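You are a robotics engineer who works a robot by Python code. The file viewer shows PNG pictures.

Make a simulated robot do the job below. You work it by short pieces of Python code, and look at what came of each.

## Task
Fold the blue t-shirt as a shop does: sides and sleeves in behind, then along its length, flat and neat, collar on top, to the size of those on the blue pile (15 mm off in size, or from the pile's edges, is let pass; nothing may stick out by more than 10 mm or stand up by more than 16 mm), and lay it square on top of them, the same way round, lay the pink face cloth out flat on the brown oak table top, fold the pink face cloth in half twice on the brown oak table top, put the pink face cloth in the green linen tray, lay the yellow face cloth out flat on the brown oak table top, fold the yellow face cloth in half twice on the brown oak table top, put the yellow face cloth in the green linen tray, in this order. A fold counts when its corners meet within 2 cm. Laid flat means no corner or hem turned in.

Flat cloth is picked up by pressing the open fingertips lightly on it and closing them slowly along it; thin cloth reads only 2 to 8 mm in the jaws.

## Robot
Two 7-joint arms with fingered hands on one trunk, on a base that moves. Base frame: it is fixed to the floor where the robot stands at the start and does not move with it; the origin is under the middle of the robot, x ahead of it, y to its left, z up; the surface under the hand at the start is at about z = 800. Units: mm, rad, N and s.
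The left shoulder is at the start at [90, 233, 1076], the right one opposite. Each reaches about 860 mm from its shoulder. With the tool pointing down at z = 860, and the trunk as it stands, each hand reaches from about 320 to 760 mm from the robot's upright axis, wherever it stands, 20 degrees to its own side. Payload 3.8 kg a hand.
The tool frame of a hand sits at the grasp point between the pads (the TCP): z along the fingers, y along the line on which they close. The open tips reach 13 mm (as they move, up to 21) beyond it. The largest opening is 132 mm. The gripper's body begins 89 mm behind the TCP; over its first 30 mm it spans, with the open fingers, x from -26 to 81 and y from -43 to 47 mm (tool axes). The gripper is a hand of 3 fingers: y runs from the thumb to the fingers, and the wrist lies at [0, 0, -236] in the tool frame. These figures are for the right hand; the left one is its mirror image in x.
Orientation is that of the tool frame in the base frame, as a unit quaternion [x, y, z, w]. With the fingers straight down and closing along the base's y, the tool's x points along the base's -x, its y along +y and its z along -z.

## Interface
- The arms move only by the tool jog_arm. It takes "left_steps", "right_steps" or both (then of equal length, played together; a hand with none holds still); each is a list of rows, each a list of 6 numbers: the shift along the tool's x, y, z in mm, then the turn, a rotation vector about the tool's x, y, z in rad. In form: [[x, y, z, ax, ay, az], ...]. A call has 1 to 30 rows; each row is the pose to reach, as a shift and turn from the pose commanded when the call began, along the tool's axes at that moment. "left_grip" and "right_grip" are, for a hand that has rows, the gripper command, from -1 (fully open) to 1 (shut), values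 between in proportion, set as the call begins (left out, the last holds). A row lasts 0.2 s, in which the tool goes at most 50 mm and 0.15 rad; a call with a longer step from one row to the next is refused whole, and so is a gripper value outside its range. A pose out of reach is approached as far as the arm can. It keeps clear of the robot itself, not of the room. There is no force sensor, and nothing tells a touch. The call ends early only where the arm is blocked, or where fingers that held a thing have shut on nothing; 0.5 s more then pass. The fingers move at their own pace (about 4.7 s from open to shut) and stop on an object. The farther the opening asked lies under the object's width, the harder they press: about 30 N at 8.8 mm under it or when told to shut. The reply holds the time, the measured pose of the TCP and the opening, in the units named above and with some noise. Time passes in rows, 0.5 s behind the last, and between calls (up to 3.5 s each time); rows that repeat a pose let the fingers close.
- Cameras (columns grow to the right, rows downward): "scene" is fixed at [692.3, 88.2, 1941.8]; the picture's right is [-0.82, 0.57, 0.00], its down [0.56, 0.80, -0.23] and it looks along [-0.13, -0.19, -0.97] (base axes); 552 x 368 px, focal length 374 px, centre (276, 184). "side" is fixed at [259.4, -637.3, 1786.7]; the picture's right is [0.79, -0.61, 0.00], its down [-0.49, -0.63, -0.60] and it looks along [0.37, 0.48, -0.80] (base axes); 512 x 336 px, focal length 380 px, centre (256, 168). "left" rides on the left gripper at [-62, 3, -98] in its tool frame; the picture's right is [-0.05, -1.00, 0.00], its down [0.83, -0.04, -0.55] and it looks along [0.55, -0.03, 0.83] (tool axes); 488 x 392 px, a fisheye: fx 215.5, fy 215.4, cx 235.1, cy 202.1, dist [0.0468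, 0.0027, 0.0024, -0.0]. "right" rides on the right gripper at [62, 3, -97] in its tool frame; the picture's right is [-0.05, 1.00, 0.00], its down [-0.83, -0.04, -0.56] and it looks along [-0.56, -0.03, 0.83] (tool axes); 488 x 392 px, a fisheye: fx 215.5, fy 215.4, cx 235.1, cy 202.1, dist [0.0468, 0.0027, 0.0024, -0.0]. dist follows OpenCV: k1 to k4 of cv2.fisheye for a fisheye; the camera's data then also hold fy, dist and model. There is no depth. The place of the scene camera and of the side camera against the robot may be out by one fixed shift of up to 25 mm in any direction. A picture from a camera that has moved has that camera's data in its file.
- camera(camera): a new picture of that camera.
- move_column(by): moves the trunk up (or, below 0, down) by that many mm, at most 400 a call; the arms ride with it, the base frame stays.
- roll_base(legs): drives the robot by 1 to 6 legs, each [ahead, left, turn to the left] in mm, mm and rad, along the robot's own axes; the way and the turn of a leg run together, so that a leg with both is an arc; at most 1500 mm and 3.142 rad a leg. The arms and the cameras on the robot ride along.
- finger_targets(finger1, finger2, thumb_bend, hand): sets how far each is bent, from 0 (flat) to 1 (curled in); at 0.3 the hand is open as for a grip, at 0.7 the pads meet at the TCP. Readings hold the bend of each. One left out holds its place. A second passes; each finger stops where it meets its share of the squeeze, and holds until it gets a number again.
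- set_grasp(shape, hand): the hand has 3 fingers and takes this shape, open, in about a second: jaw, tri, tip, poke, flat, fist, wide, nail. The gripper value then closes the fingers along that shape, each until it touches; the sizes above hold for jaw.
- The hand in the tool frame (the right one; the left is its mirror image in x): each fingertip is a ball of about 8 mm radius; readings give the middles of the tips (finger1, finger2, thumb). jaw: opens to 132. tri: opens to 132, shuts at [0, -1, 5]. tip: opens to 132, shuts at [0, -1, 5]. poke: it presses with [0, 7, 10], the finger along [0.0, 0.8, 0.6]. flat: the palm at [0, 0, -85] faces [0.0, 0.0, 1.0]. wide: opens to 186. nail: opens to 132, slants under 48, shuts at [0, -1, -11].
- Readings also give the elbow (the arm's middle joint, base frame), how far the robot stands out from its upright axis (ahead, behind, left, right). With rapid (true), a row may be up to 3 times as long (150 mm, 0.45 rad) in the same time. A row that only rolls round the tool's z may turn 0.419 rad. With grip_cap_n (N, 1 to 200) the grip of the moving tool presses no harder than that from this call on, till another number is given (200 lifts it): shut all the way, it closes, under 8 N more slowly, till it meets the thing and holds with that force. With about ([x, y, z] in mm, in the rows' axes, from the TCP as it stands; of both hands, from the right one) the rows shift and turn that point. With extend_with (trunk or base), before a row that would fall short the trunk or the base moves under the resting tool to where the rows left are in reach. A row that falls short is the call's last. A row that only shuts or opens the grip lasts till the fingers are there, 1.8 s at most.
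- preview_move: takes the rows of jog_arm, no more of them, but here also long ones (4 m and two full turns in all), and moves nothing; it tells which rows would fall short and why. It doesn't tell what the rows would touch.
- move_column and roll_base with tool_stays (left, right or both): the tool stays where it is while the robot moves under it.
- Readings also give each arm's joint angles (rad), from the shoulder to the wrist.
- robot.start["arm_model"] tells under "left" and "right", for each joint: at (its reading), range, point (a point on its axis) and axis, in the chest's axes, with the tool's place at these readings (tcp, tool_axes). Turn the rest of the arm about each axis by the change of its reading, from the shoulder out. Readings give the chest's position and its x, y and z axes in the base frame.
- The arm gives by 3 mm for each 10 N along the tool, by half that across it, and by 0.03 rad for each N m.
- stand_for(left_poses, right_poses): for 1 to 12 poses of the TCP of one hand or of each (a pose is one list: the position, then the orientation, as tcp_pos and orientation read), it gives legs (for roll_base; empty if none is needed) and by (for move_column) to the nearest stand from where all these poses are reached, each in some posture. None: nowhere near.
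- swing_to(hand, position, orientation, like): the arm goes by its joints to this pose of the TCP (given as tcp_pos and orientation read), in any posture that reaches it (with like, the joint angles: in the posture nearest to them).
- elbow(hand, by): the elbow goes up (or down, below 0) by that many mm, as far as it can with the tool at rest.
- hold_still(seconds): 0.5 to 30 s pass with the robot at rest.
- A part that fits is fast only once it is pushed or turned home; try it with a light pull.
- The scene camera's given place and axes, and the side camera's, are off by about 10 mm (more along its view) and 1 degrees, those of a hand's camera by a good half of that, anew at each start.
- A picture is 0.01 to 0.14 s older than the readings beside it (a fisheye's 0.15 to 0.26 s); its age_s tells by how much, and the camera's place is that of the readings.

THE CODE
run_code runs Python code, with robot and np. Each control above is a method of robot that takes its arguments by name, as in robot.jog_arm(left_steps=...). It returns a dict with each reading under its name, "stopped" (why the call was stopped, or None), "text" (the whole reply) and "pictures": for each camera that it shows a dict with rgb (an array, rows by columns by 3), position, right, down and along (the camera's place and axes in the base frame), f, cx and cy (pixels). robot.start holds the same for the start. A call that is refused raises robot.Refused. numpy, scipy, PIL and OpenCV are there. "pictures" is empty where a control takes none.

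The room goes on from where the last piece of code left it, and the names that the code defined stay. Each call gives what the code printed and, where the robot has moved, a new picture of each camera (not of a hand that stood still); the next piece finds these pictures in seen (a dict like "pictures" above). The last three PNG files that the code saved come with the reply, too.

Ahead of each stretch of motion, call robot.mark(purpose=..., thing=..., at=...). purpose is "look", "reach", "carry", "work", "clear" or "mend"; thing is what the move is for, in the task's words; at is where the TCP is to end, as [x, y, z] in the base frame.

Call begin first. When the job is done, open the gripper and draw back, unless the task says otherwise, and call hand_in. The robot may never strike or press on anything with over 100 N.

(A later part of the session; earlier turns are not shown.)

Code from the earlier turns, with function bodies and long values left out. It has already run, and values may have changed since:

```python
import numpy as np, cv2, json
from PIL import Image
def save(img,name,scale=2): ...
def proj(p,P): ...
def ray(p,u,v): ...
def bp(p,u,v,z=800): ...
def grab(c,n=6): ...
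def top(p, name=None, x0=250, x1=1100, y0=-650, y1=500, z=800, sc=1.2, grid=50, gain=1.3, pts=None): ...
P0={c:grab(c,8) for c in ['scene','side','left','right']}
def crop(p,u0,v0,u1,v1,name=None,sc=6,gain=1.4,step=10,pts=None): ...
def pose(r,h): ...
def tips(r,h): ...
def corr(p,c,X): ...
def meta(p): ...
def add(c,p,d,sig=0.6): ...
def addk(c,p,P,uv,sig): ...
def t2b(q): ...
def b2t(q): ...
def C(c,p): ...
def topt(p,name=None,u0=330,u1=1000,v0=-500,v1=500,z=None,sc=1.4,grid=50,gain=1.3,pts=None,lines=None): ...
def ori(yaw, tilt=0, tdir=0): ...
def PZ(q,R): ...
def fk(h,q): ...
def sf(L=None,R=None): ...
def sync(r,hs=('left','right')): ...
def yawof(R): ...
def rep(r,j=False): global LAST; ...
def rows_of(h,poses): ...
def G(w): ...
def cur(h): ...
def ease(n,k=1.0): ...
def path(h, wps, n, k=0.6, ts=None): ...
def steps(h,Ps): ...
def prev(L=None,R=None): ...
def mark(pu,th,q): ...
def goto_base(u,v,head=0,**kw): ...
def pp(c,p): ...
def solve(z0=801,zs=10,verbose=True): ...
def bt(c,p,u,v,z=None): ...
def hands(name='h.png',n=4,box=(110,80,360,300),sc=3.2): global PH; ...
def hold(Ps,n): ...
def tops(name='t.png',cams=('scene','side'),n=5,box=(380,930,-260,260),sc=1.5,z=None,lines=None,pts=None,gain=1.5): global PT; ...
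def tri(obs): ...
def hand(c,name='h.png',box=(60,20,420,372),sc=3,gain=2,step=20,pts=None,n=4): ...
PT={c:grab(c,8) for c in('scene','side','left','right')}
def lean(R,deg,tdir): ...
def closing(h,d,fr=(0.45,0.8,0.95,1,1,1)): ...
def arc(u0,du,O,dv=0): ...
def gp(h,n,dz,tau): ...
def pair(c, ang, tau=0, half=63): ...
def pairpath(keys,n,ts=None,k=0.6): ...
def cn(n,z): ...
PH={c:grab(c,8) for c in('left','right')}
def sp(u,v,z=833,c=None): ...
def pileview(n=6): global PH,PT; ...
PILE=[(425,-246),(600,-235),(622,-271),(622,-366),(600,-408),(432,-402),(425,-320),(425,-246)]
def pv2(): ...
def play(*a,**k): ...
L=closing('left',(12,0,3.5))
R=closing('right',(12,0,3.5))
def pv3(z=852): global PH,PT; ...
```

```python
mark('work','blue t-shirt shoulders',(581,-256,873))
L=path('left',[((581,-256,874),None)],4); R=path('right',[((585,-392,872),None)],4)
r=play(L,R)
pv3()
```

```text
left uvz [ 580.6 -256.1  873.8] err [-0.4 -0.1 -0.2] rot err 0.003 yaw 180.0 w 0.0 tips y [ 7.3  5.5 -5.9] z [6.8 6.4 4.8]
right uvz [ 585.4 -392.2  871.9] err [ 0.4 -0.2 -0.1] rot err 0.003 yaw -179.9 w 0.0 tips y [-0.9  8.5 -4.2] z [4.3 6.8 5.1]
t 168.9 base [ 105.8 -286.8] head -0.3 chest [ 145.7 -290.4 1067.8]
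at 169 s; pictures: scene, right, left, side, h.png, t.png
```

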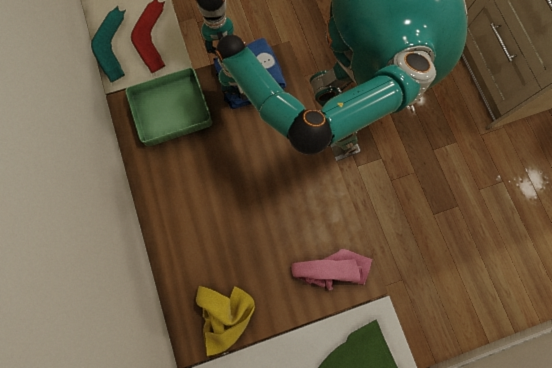

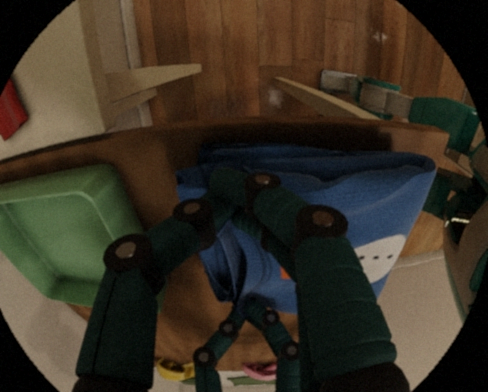

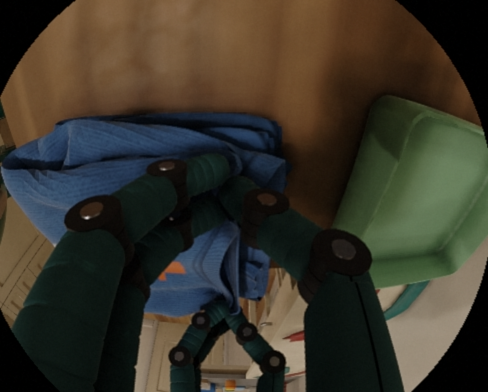

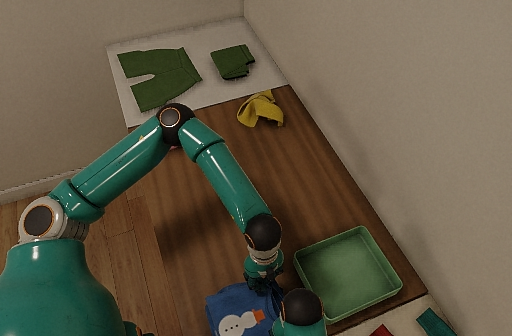

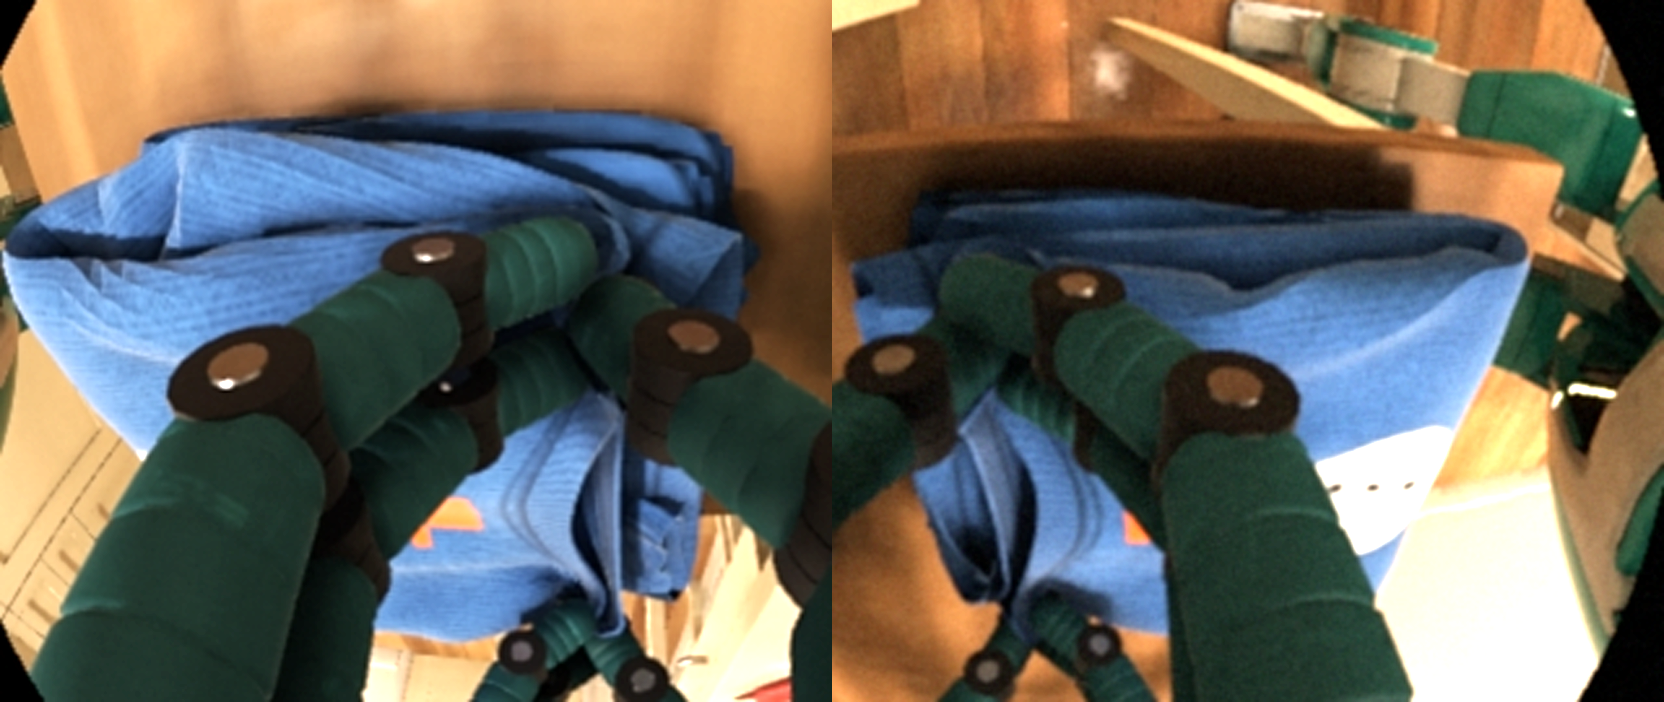

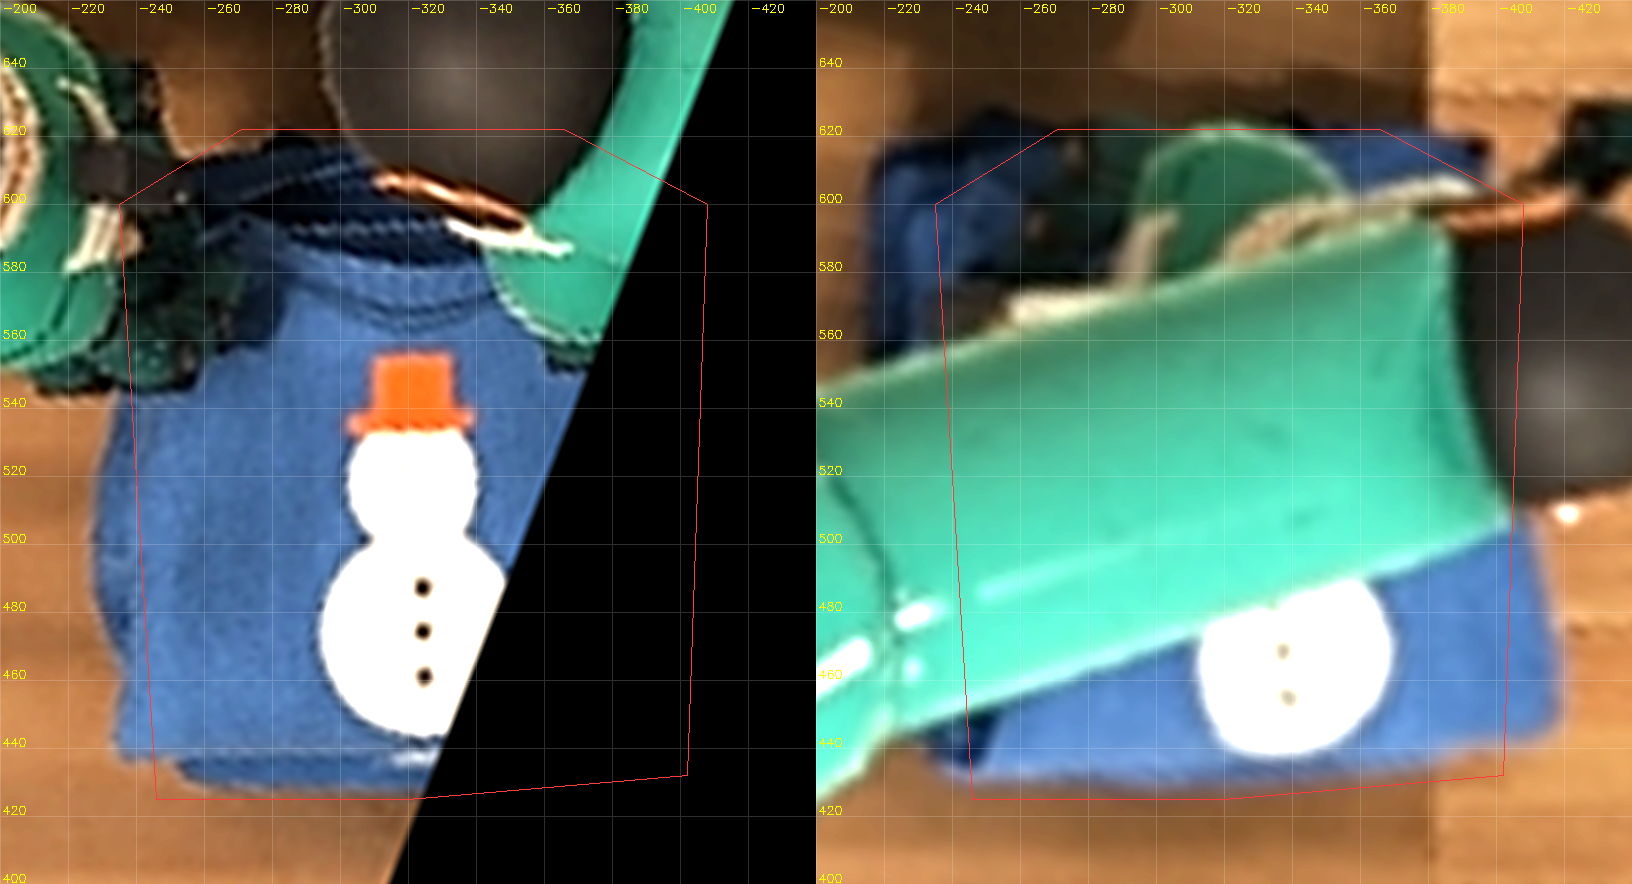

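```python
mark('clear','blue t-shirt',(592,-256,895))
L=path('left',[((580,-256,866),None)],3); R=path('right',[((582,-392,864),None)],3)
r=play(L,R,quiet=True)
L=closing('left',(14,0,0),fr=(0.35,0.7,1,1)); R=closing('right',(14,0,0),fr=(0.35,0.7,1,1))
L+=path(L[-1],[((594,-256,898),None)],4); R+=path(R[-1],[((594,-392,898),None)],4)
r=play(L,R,wl=40,wr=40)
pv3()
```

```text
left uvz [ 593.5 -255.7  898.5] err [-0.5  0.3  0.5] rot err 0.001 yaw 180.0 w 39.5 tips y [ 27.6  28.1 -29. ] z [4.5 5.2 3.8]
right uvz [ 594.5 -392.1  898.4] err [ 0.5 -0.1  0.4] rot err 0.003 yaw -179.9 w 40.7 tips y [ 28.1  27.9 -28.7] z [5.4 4.8 3.9]
t 172.1 base [ 105.8 -286.8] head -0.3 chest [ 145.9 -290.5 1066.4]
at 172 s; pictures: scene, right, left, side, h.png, t.png
```

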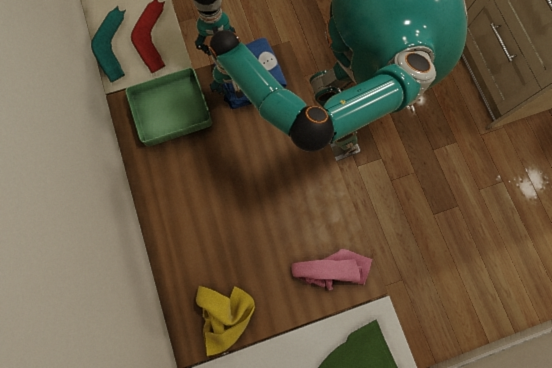

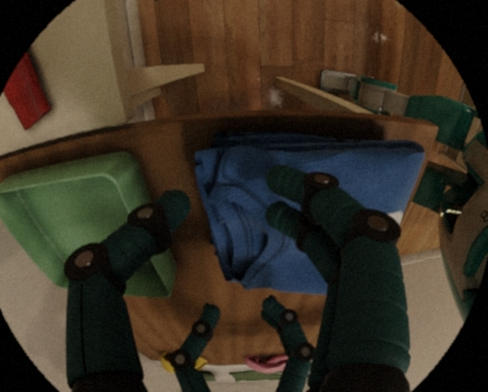

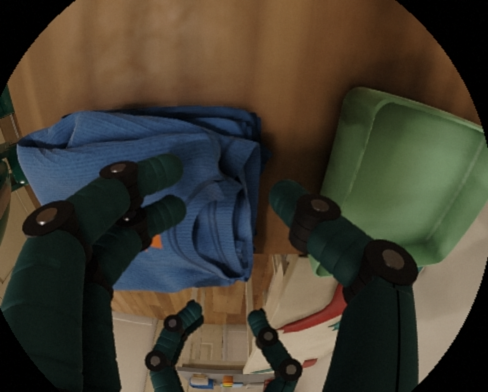

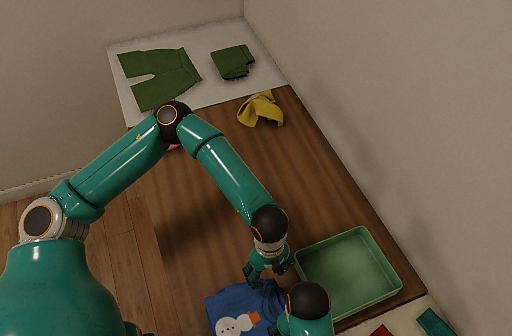

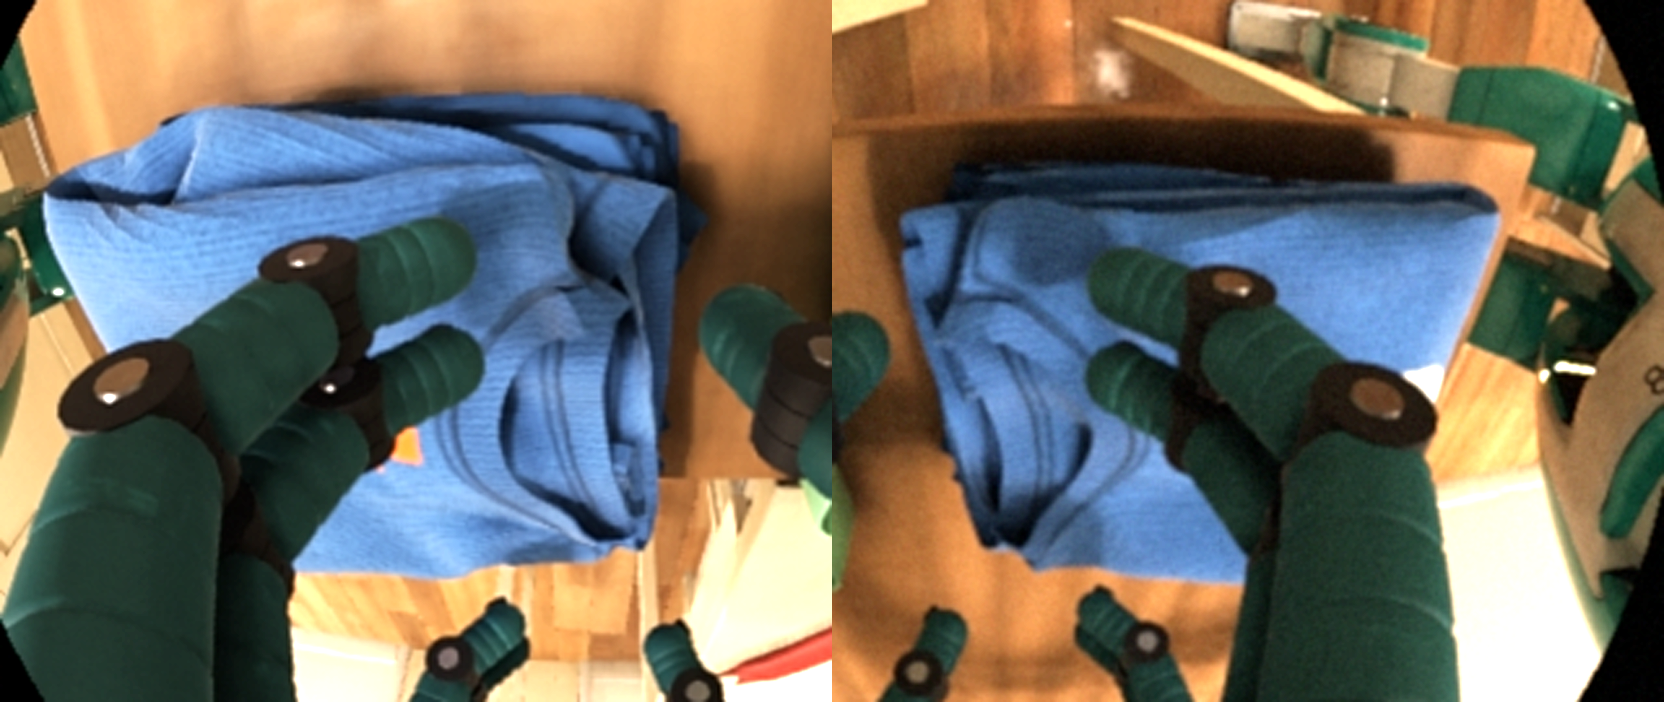

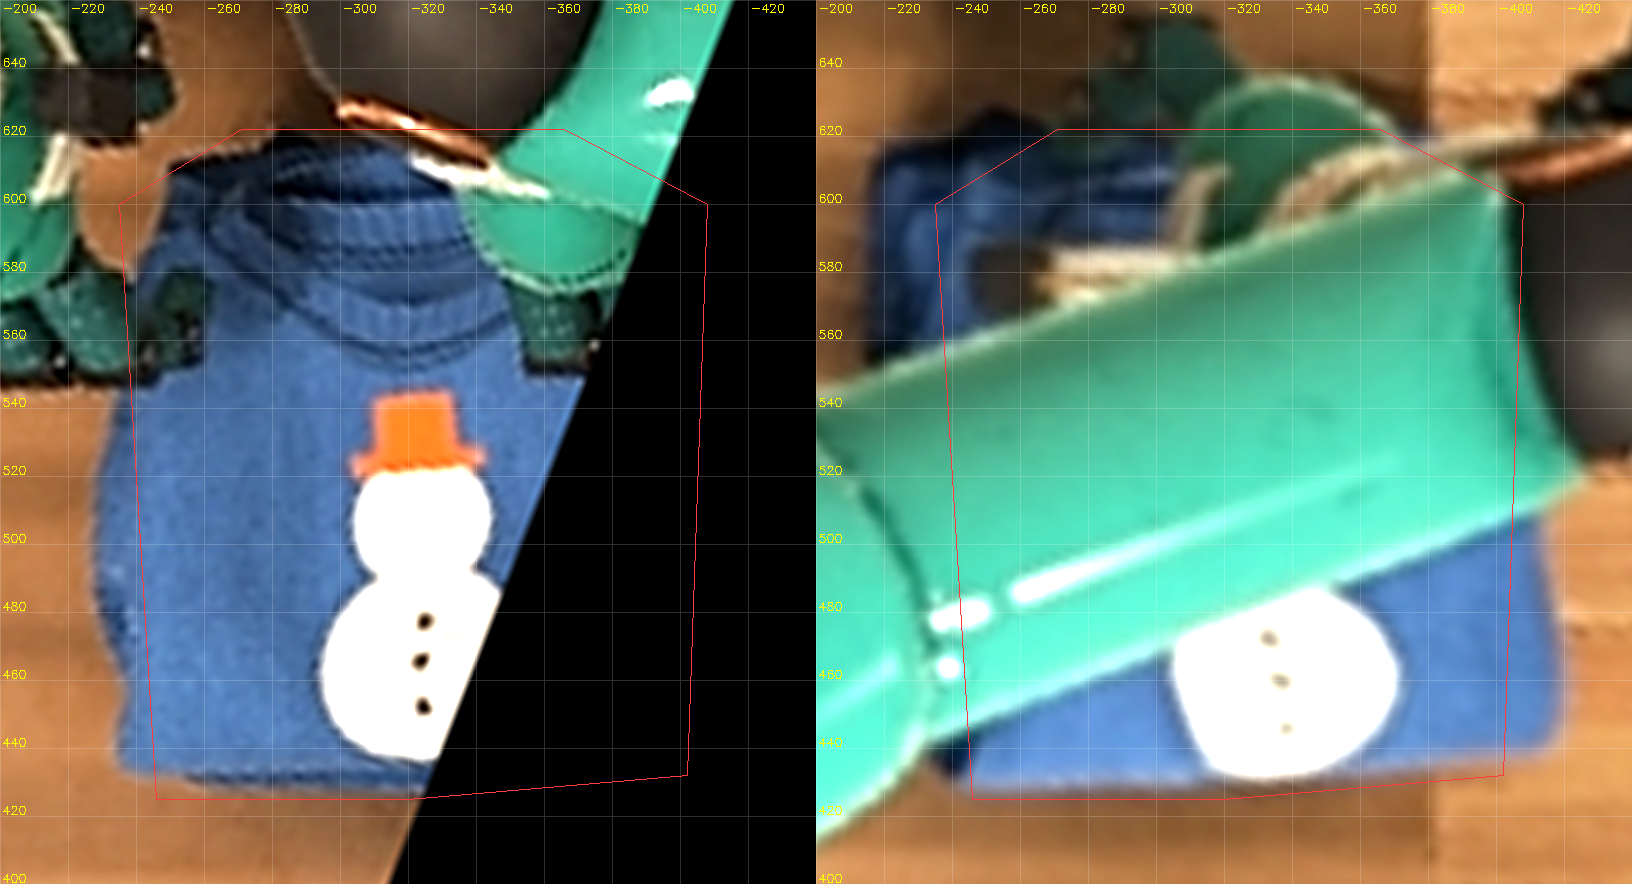

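```python
mark('work','blue t-shirt fold',(468,-259,860))
L=path('left',[((520,-258,902),None),((472,-259,897),None),((468,-259,880),None),((467,-259,860),None)],11,ts=[0,3,6,8,11])
R=path('right',[((520,-390,902),None),((478,-388,897),None),((474,-388,880),None),((473,-388,859),None)],11,ts=[0,3,6,8,11])
print(steps('left',L),steps('right',R))
r=play(hold(L,2),hold(R,2),wl=24,wr=24)
pv3()
```

```text
(np.float64(29.61093964383242), 0.0) (np.float64(25.91863693991526), 0.0)
left uvz [ 466.7 -259.9  862.7] err [-0.3 -0.9  2.7] rot err 0.003 yaw 180.0 w 25.5 tips y [ 19.6  19.6 -20.5] z [5.3 4.9 4.1]
right uvz [ 473.  -388.   860.9] err [-0.   0.   1.9] rot err 0.004 yaw -179.9 w 24.5 tips y [ 20.2  19.4 -20.8] z [5.3 4.9 3.9]
t 175.2 base [ 105.8 -286.8] head -0.3 chest [ 145.2 -290.2 1066.9]
at 176 s; pictures: scene, right, left, side, h.png, t.png
```

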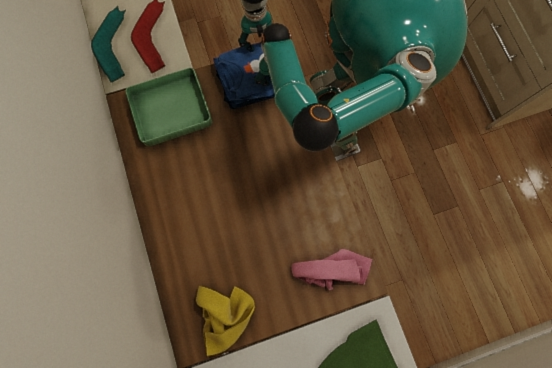

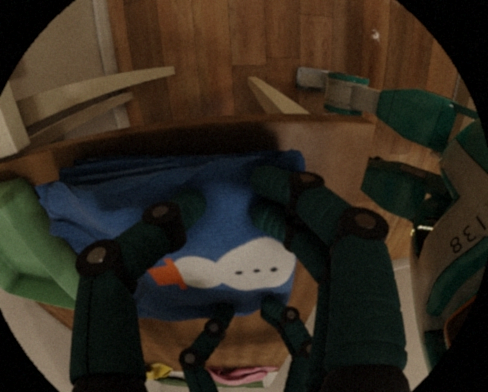

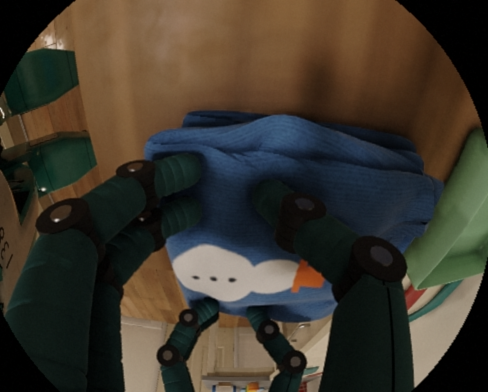

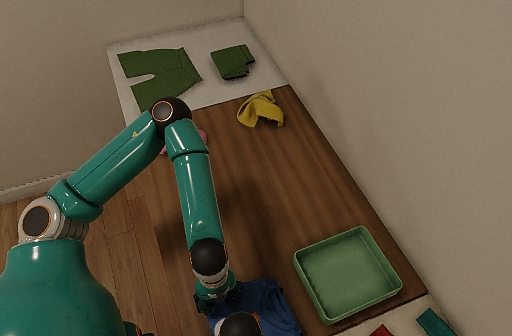

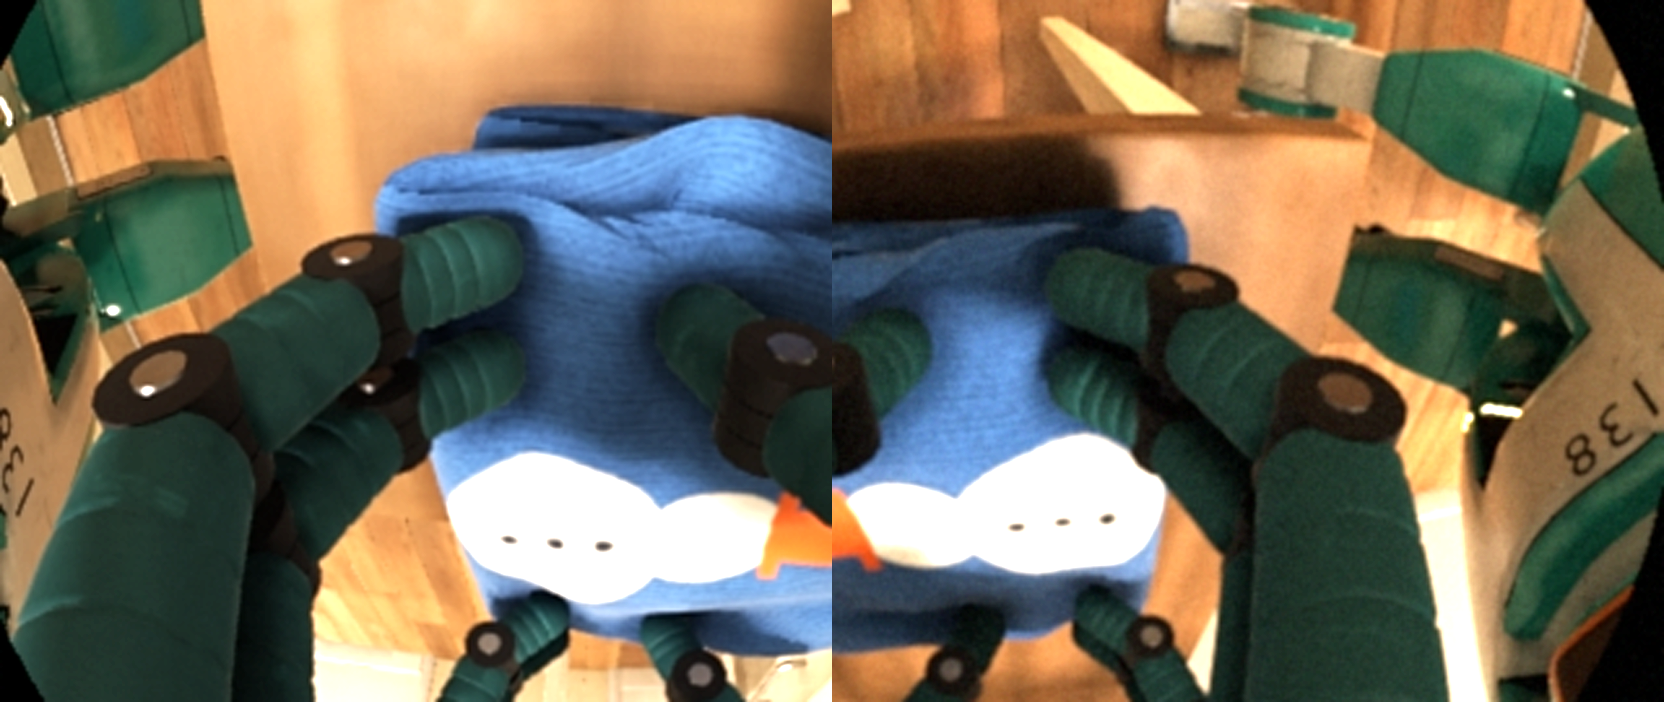

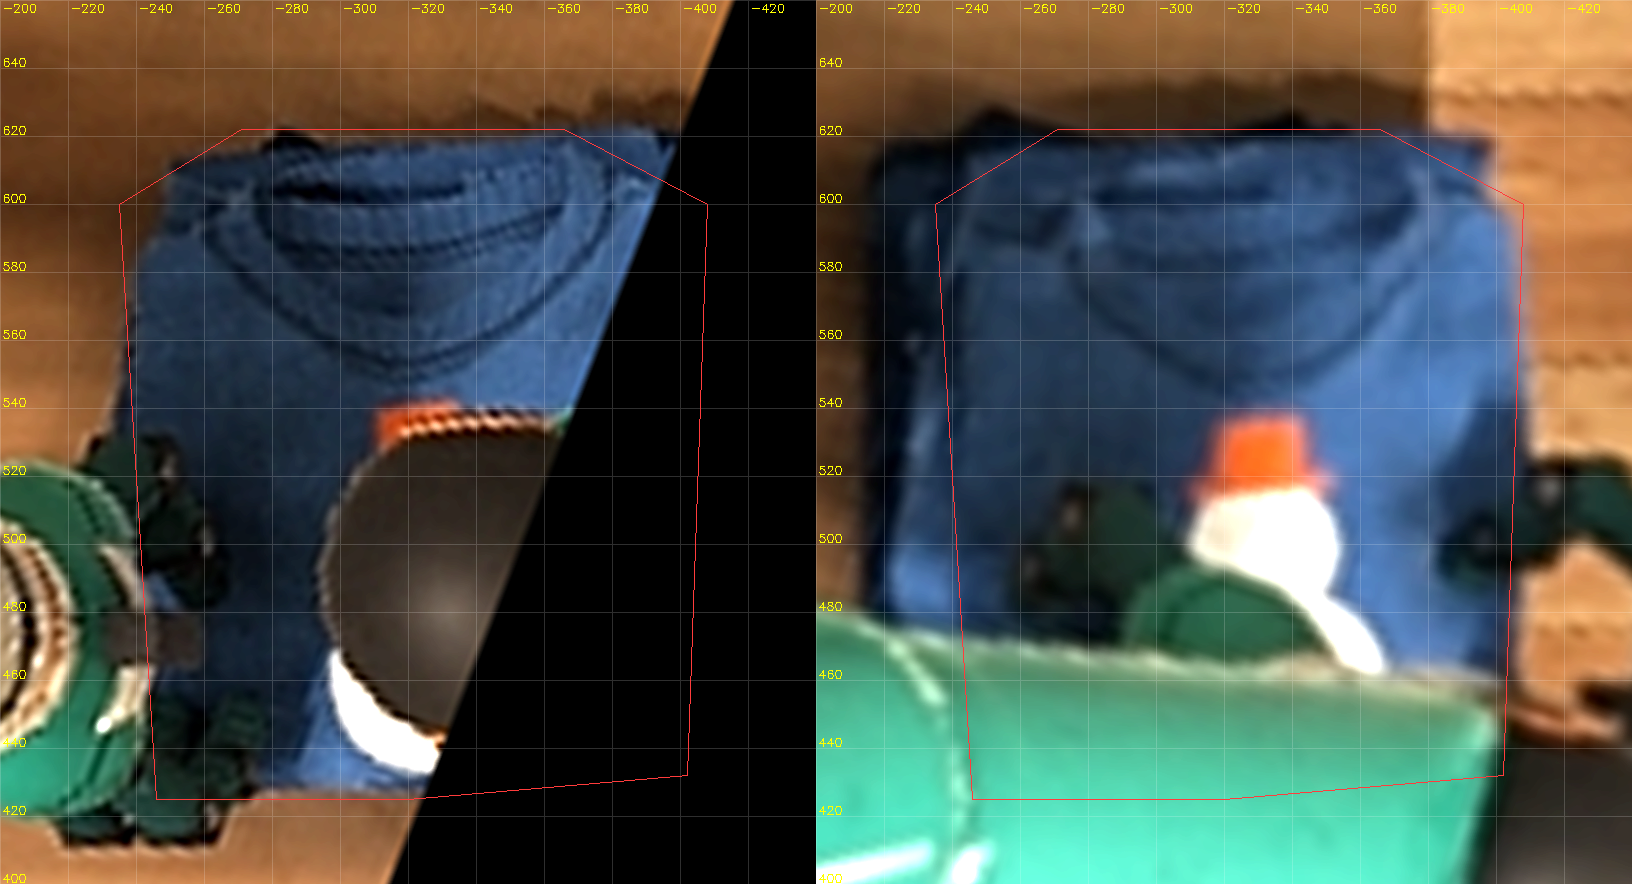

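```python
def blobs(p,box,thr=0.72):
    # dark buttons inside the white print
    u0,v0,u1,v1=box; g=p['rgb'][v0:v1,u0:u1].astype(np.float32).mean(2)
    g=cv2.resize(g,None,fx=4,fy=4,interpolation=cv2.INTER_CUBIC)
    cl=cv2.morphologyEx(g,cv2.MORPH_CLOSE,np.ones((33,33),np.uint8))
    m=((g<thr*cl)&(cl>0.7*g.max())).astype(np.uint8)
    n,lab,st,ce=cv2.connectedComponentsWithStats(m)
    return [(ce[i][0]/4+u0+0.125,ce[i][1]/4+v0+0.125) for i in range(1,n) if 15<st[i,4]<600]
def buttons():
    bl=sorted(blobs(PH['left'],(120,215,300,320))); br=sorted(blobs(PH['right'],(190,215,370,320)),reverse=True)
    print(np.round(bl,1).tolist(),np.round(br,1).tolist())
    if len(bl)==len(br):
        for a,b in zip(bl,br): print(b2t(tri([('left',PH['left'],a),('right',PH['right'],b)])))
buttons()
L=path('left',[((467,-259,856),None)],2); R=path('right',[((473,-388,854.5),None)],2)
L=hold(L,5); R=hold(R,5)
L+=path(L[-1],[((467,-259,900),None)],6); R+=path(R[-1],[((473,-388,900),None)],6)
r=play(L,R)
pv3(); buttons()
```

```text
[[195.9, 277.7], [213.6, 279.0], [232.2, 280.1], [252.4, 292.6], [254.5, 264.8]] [[273.9, 269.6], [256.8, 270.9], [239.0, 272.9], [222.6, 284.2], [215.1, 261.1]]
[ 446.1 -329.3  861.8]
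[ 458.4 -329.2  862. ]
[ 471.1 -328.5  862.6]
[ 483.5 -328.3  871.9]
[ 488.  -326.8  850. ]
left uvz [ 466.6 -258.8  900.5] err [-0.4  0.2  0.5] rot err 0.003 yaw 180.0 w 24.1 tips y [ 20.5  19.6 -20.5] z [5.8 4.9 4.1]
right uvz [ 472.6 -387.9  900.7] err [-0.4  0.1  0.7] rot err 0.003 yaw -179.9 w 23.9 tips y [ 20.2  19.4 -20.8] z [5.3 4.9 3.9]
t 178.8 base [ 105.8 -286.8] head -0.3 chest [ 145.6 -290.2 1066.9]
[[120.9, 317.3], [193.0, 243.3], [201.2, 216.0], [209.2, 242.1], [225.4, 239.7], [234.4, 216.0], [243.4, 222.9], [244.5, 253.3], [262.2, 216.6], [299.3, 318.6]] [[260.8, 235.4], [245.2, 234.0], [238.1, 216.1], [230.8, 245.3], [225.1, 223.5], [205.8, 216.6], [191.1, 234.7], [191.1, 225.3]]
at 179 s; pictures: scene, right, left, side, h.png, t.png
```

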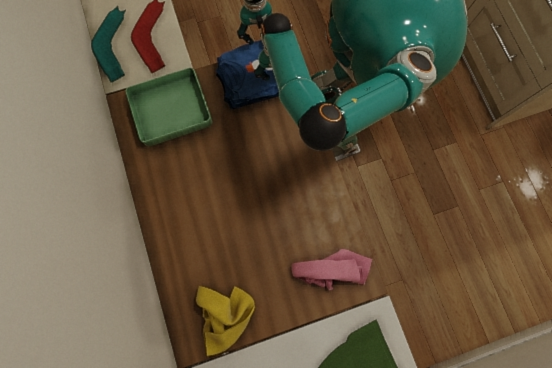

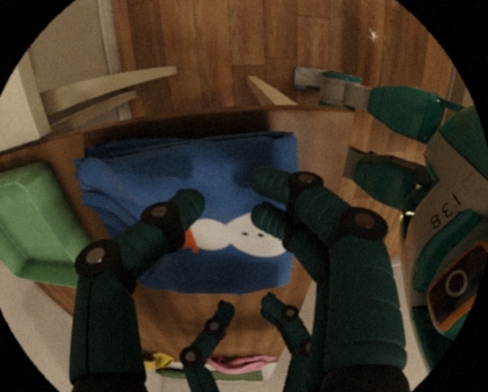

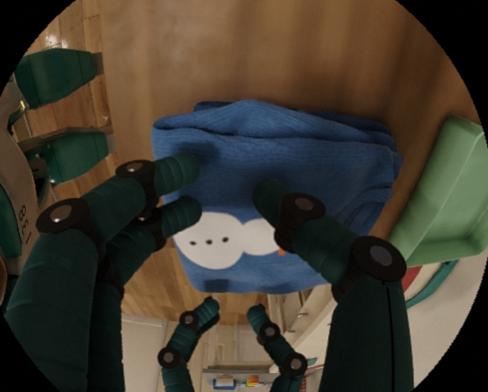

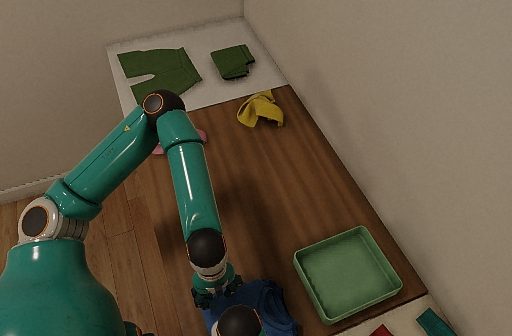

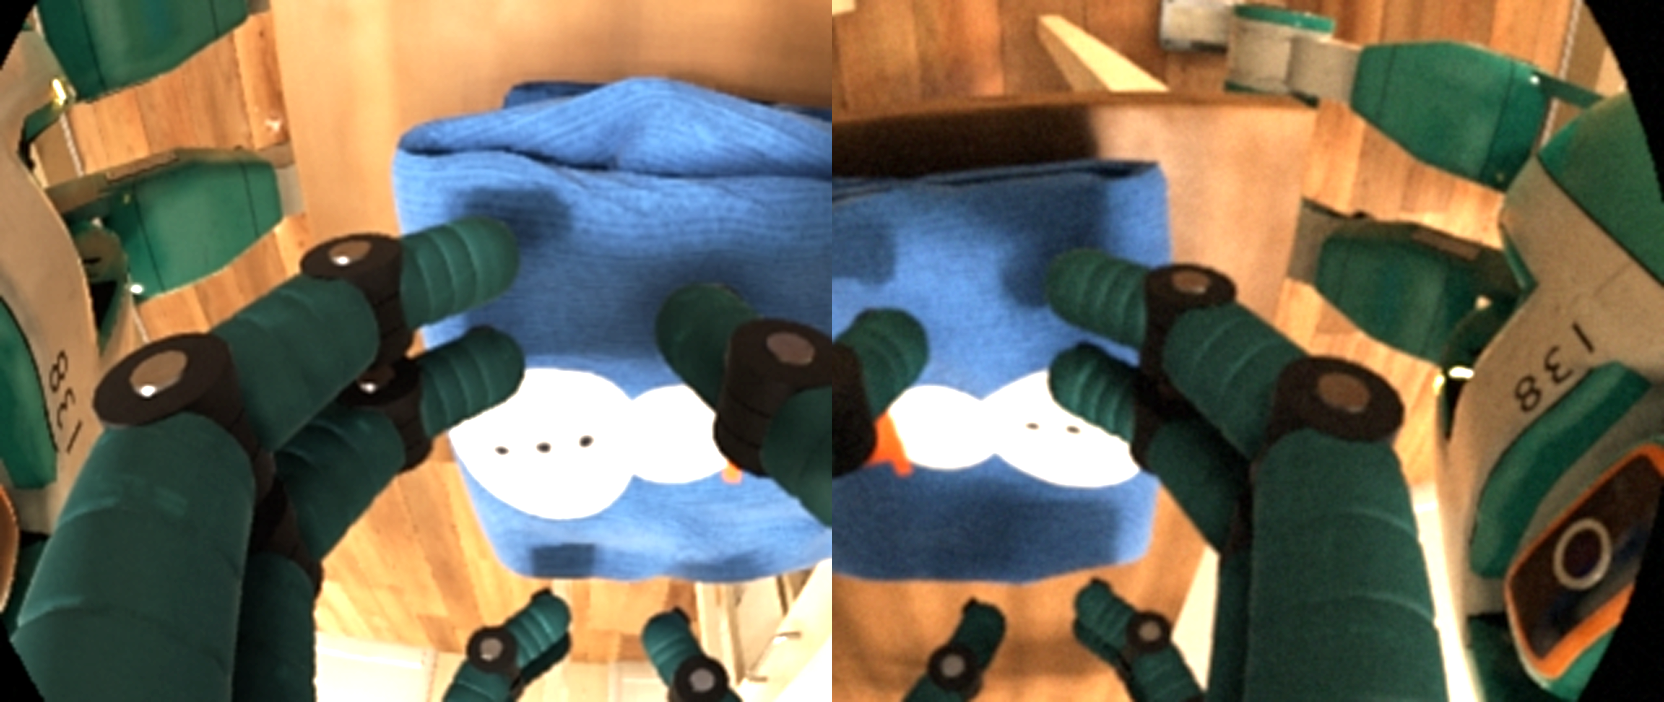

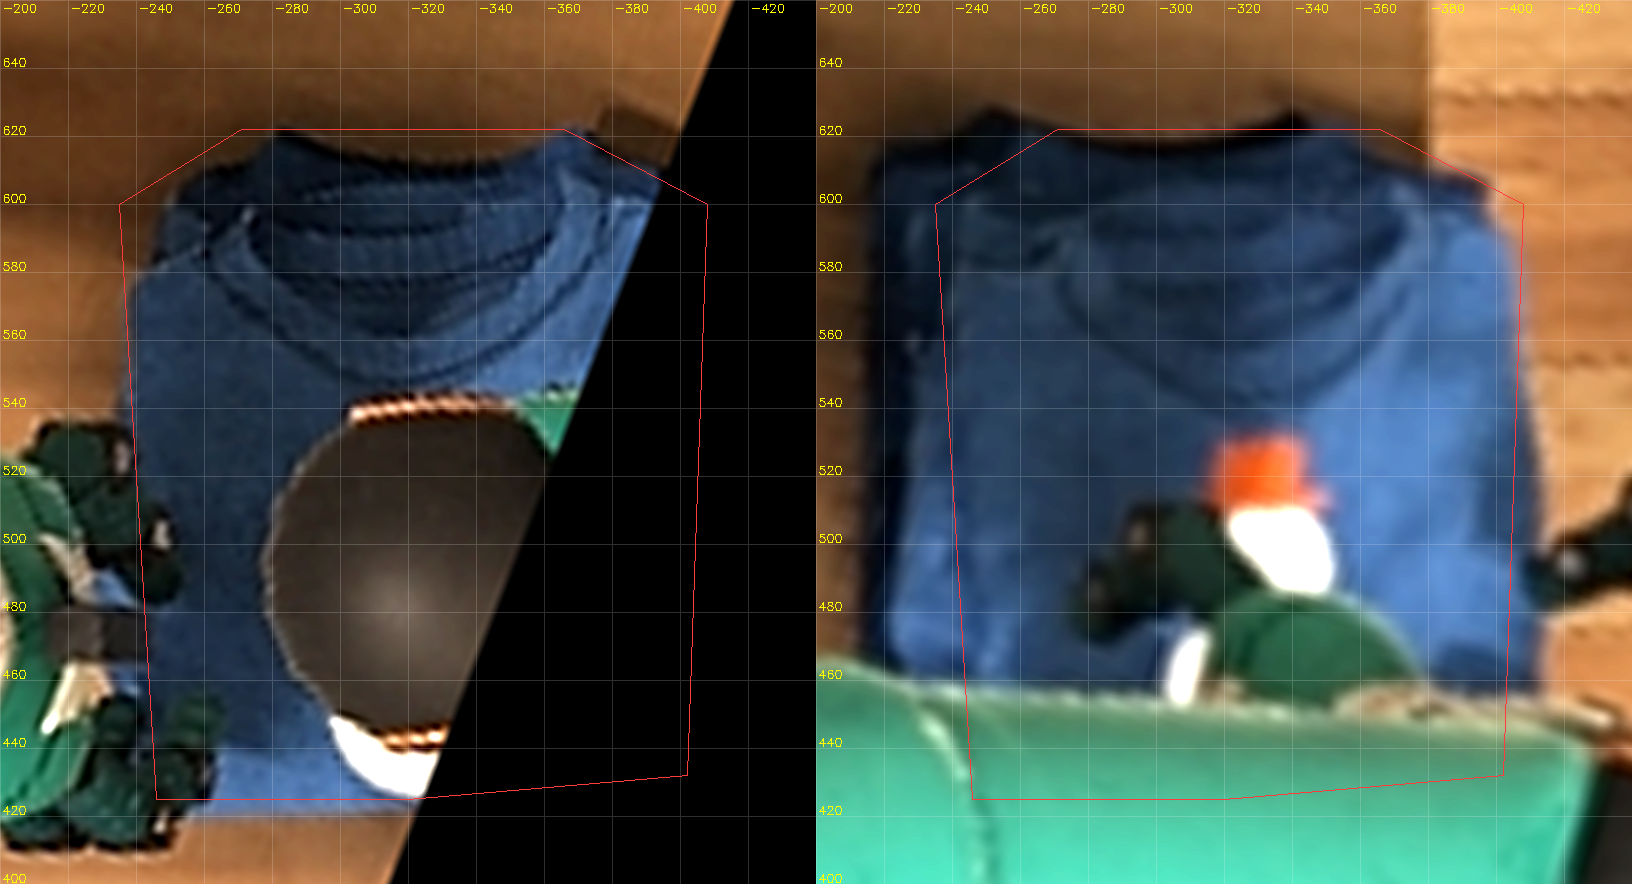

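```python
def T2(a,b): return b2t(tri([('left',PH['left'],a),('right',PH['right'],b)]))
print(T2((209.2,242.1),(260.8,235.4)),T2((225.4,239.7),(245.2,234.0)))
Image.fromarray(np.hstack([topt(C(c,PH[c]),None,400,660,-440,-200,z=855,sc=3.4,grid=20,gain=2.2,lines=[PILE]) for c in('left','right')])).save('t.png')
Image.fromarray(np.hstack([crop(PH['left'],140,90,420,300,None,sc=3,gain=2.2,step=20),crop(PH['right'],60,100,340,310,None,sc=3,gain=2.6,step=20)])).save('h.png')
```

```text
[ 452.  -327.8  865.8] [ 464.8 -327.2  862.8]
at 179 s; pictures: t.png, h.png
```

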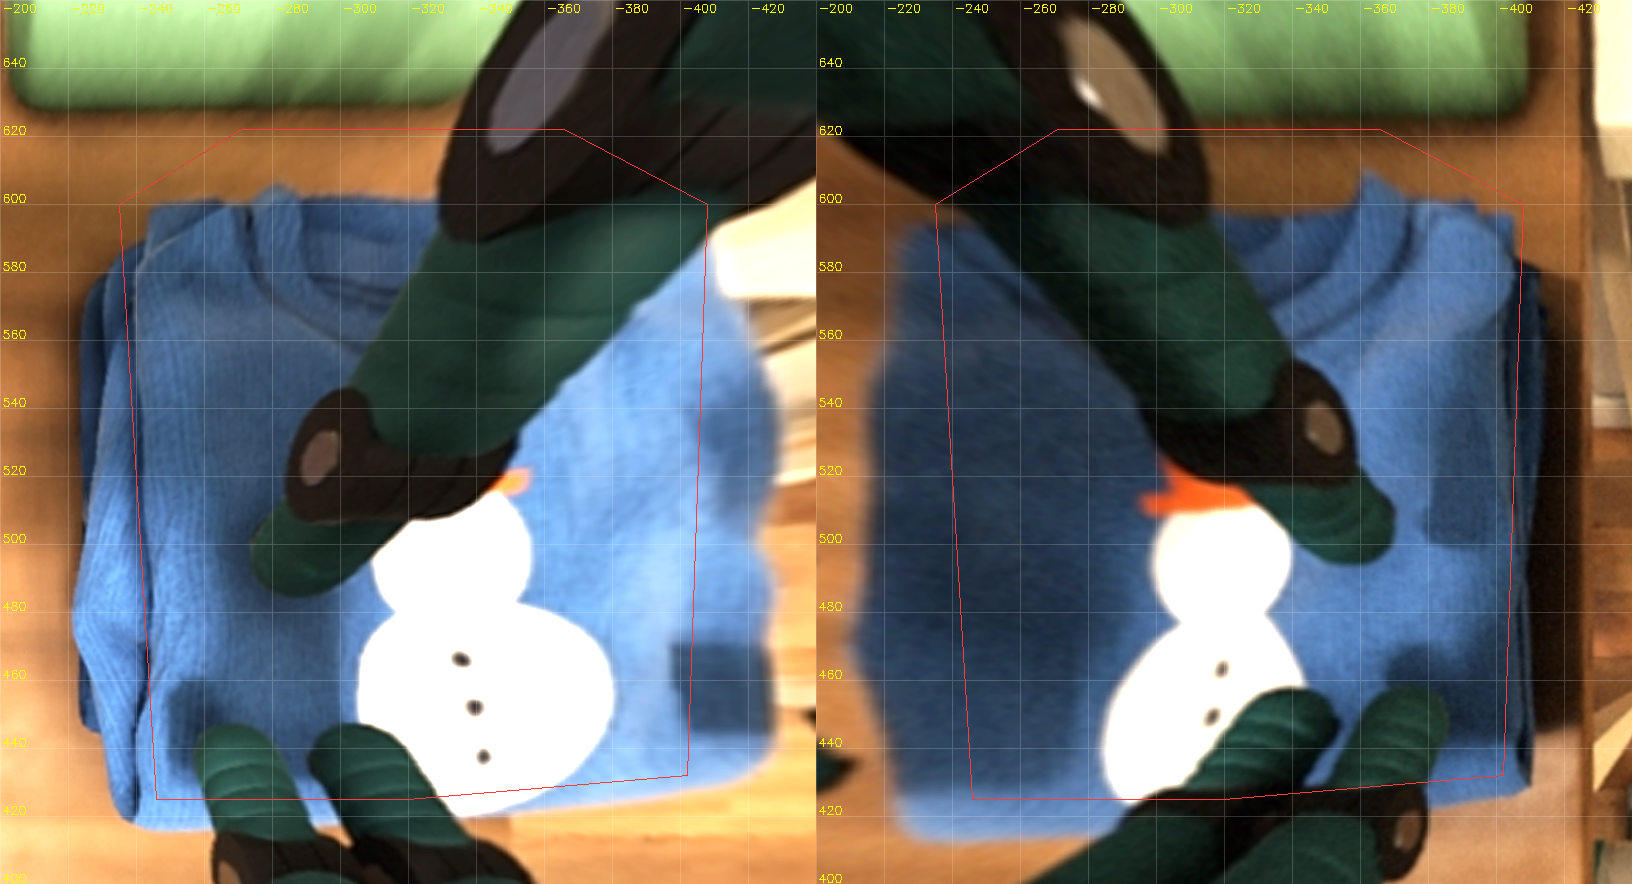

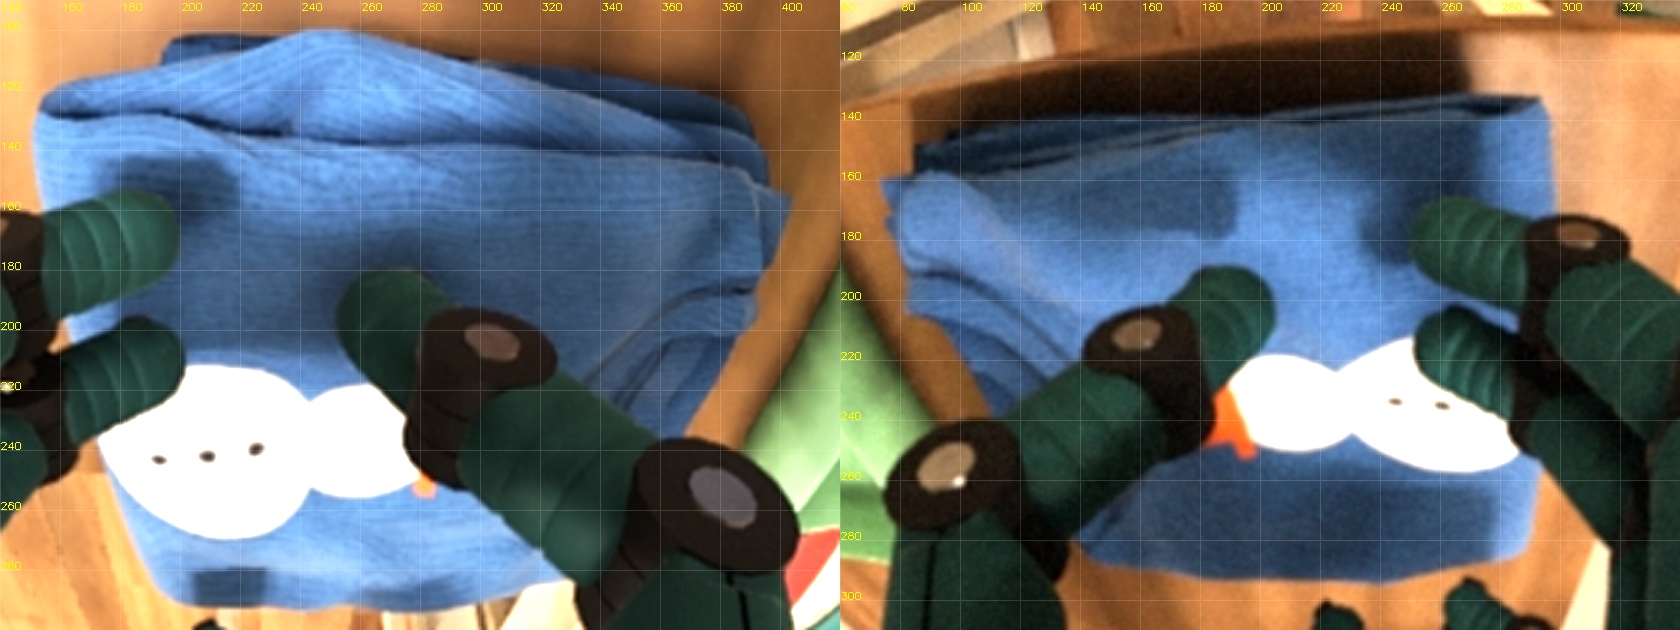

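```python
mark('reach','blue t-shirt bulging edge',(482,-202,851))
RL=ori(165,4,-90); RR=ori(180,6,90)
L=path('left',[((478,-215,896),RL),((482,-202,875),RL),((482,-202,851),RL)],9)
R=path('right',[((464,-356,898),RR),((461,-347,882),RR),((461,-347,861),RR)],9)
print(steps('left',L),steps('right',R))
r=play(L,R,wl=26,wr=24)
PH={c:grab(c,6) for c in('left','right')}
Image.fromarray(np.hstack([crop(PH['left'],110,110,420,340,None,sc=3,gain=2.4,step=0),crop(PH['right'],100,110,340,340,None,sc=3,gain=2.6,step=0)])).save('h.png')
```

```text
(np.float64(18.66537888454497), 0.07512078075585288) (np.float64(12.49864639516605), 0.018471694480463662)
left uvz [ 481.9 -202.   850.8] err [-0.1 -0.  -0.2] rot err 0.006 yaw 165.3 w 26.2 tips y [ 21.1  21.  -22.1] z [4.8 5.3 4.7]
right uvz [ 460.7 -346.7  861.9] err [-0.3  0.3  0.9] rot err 0.001 yaw -180.0 w 24.1 tips y [ 18.6  19.4 -20.8] z [5.3 4.9 3.9]
t 181.0 base [ 105.8 -286.8] head -0.3 chest [ 145.6 -290.6 1067.7]
at 181 s; pictures: scene, right, left, side, h.png
```

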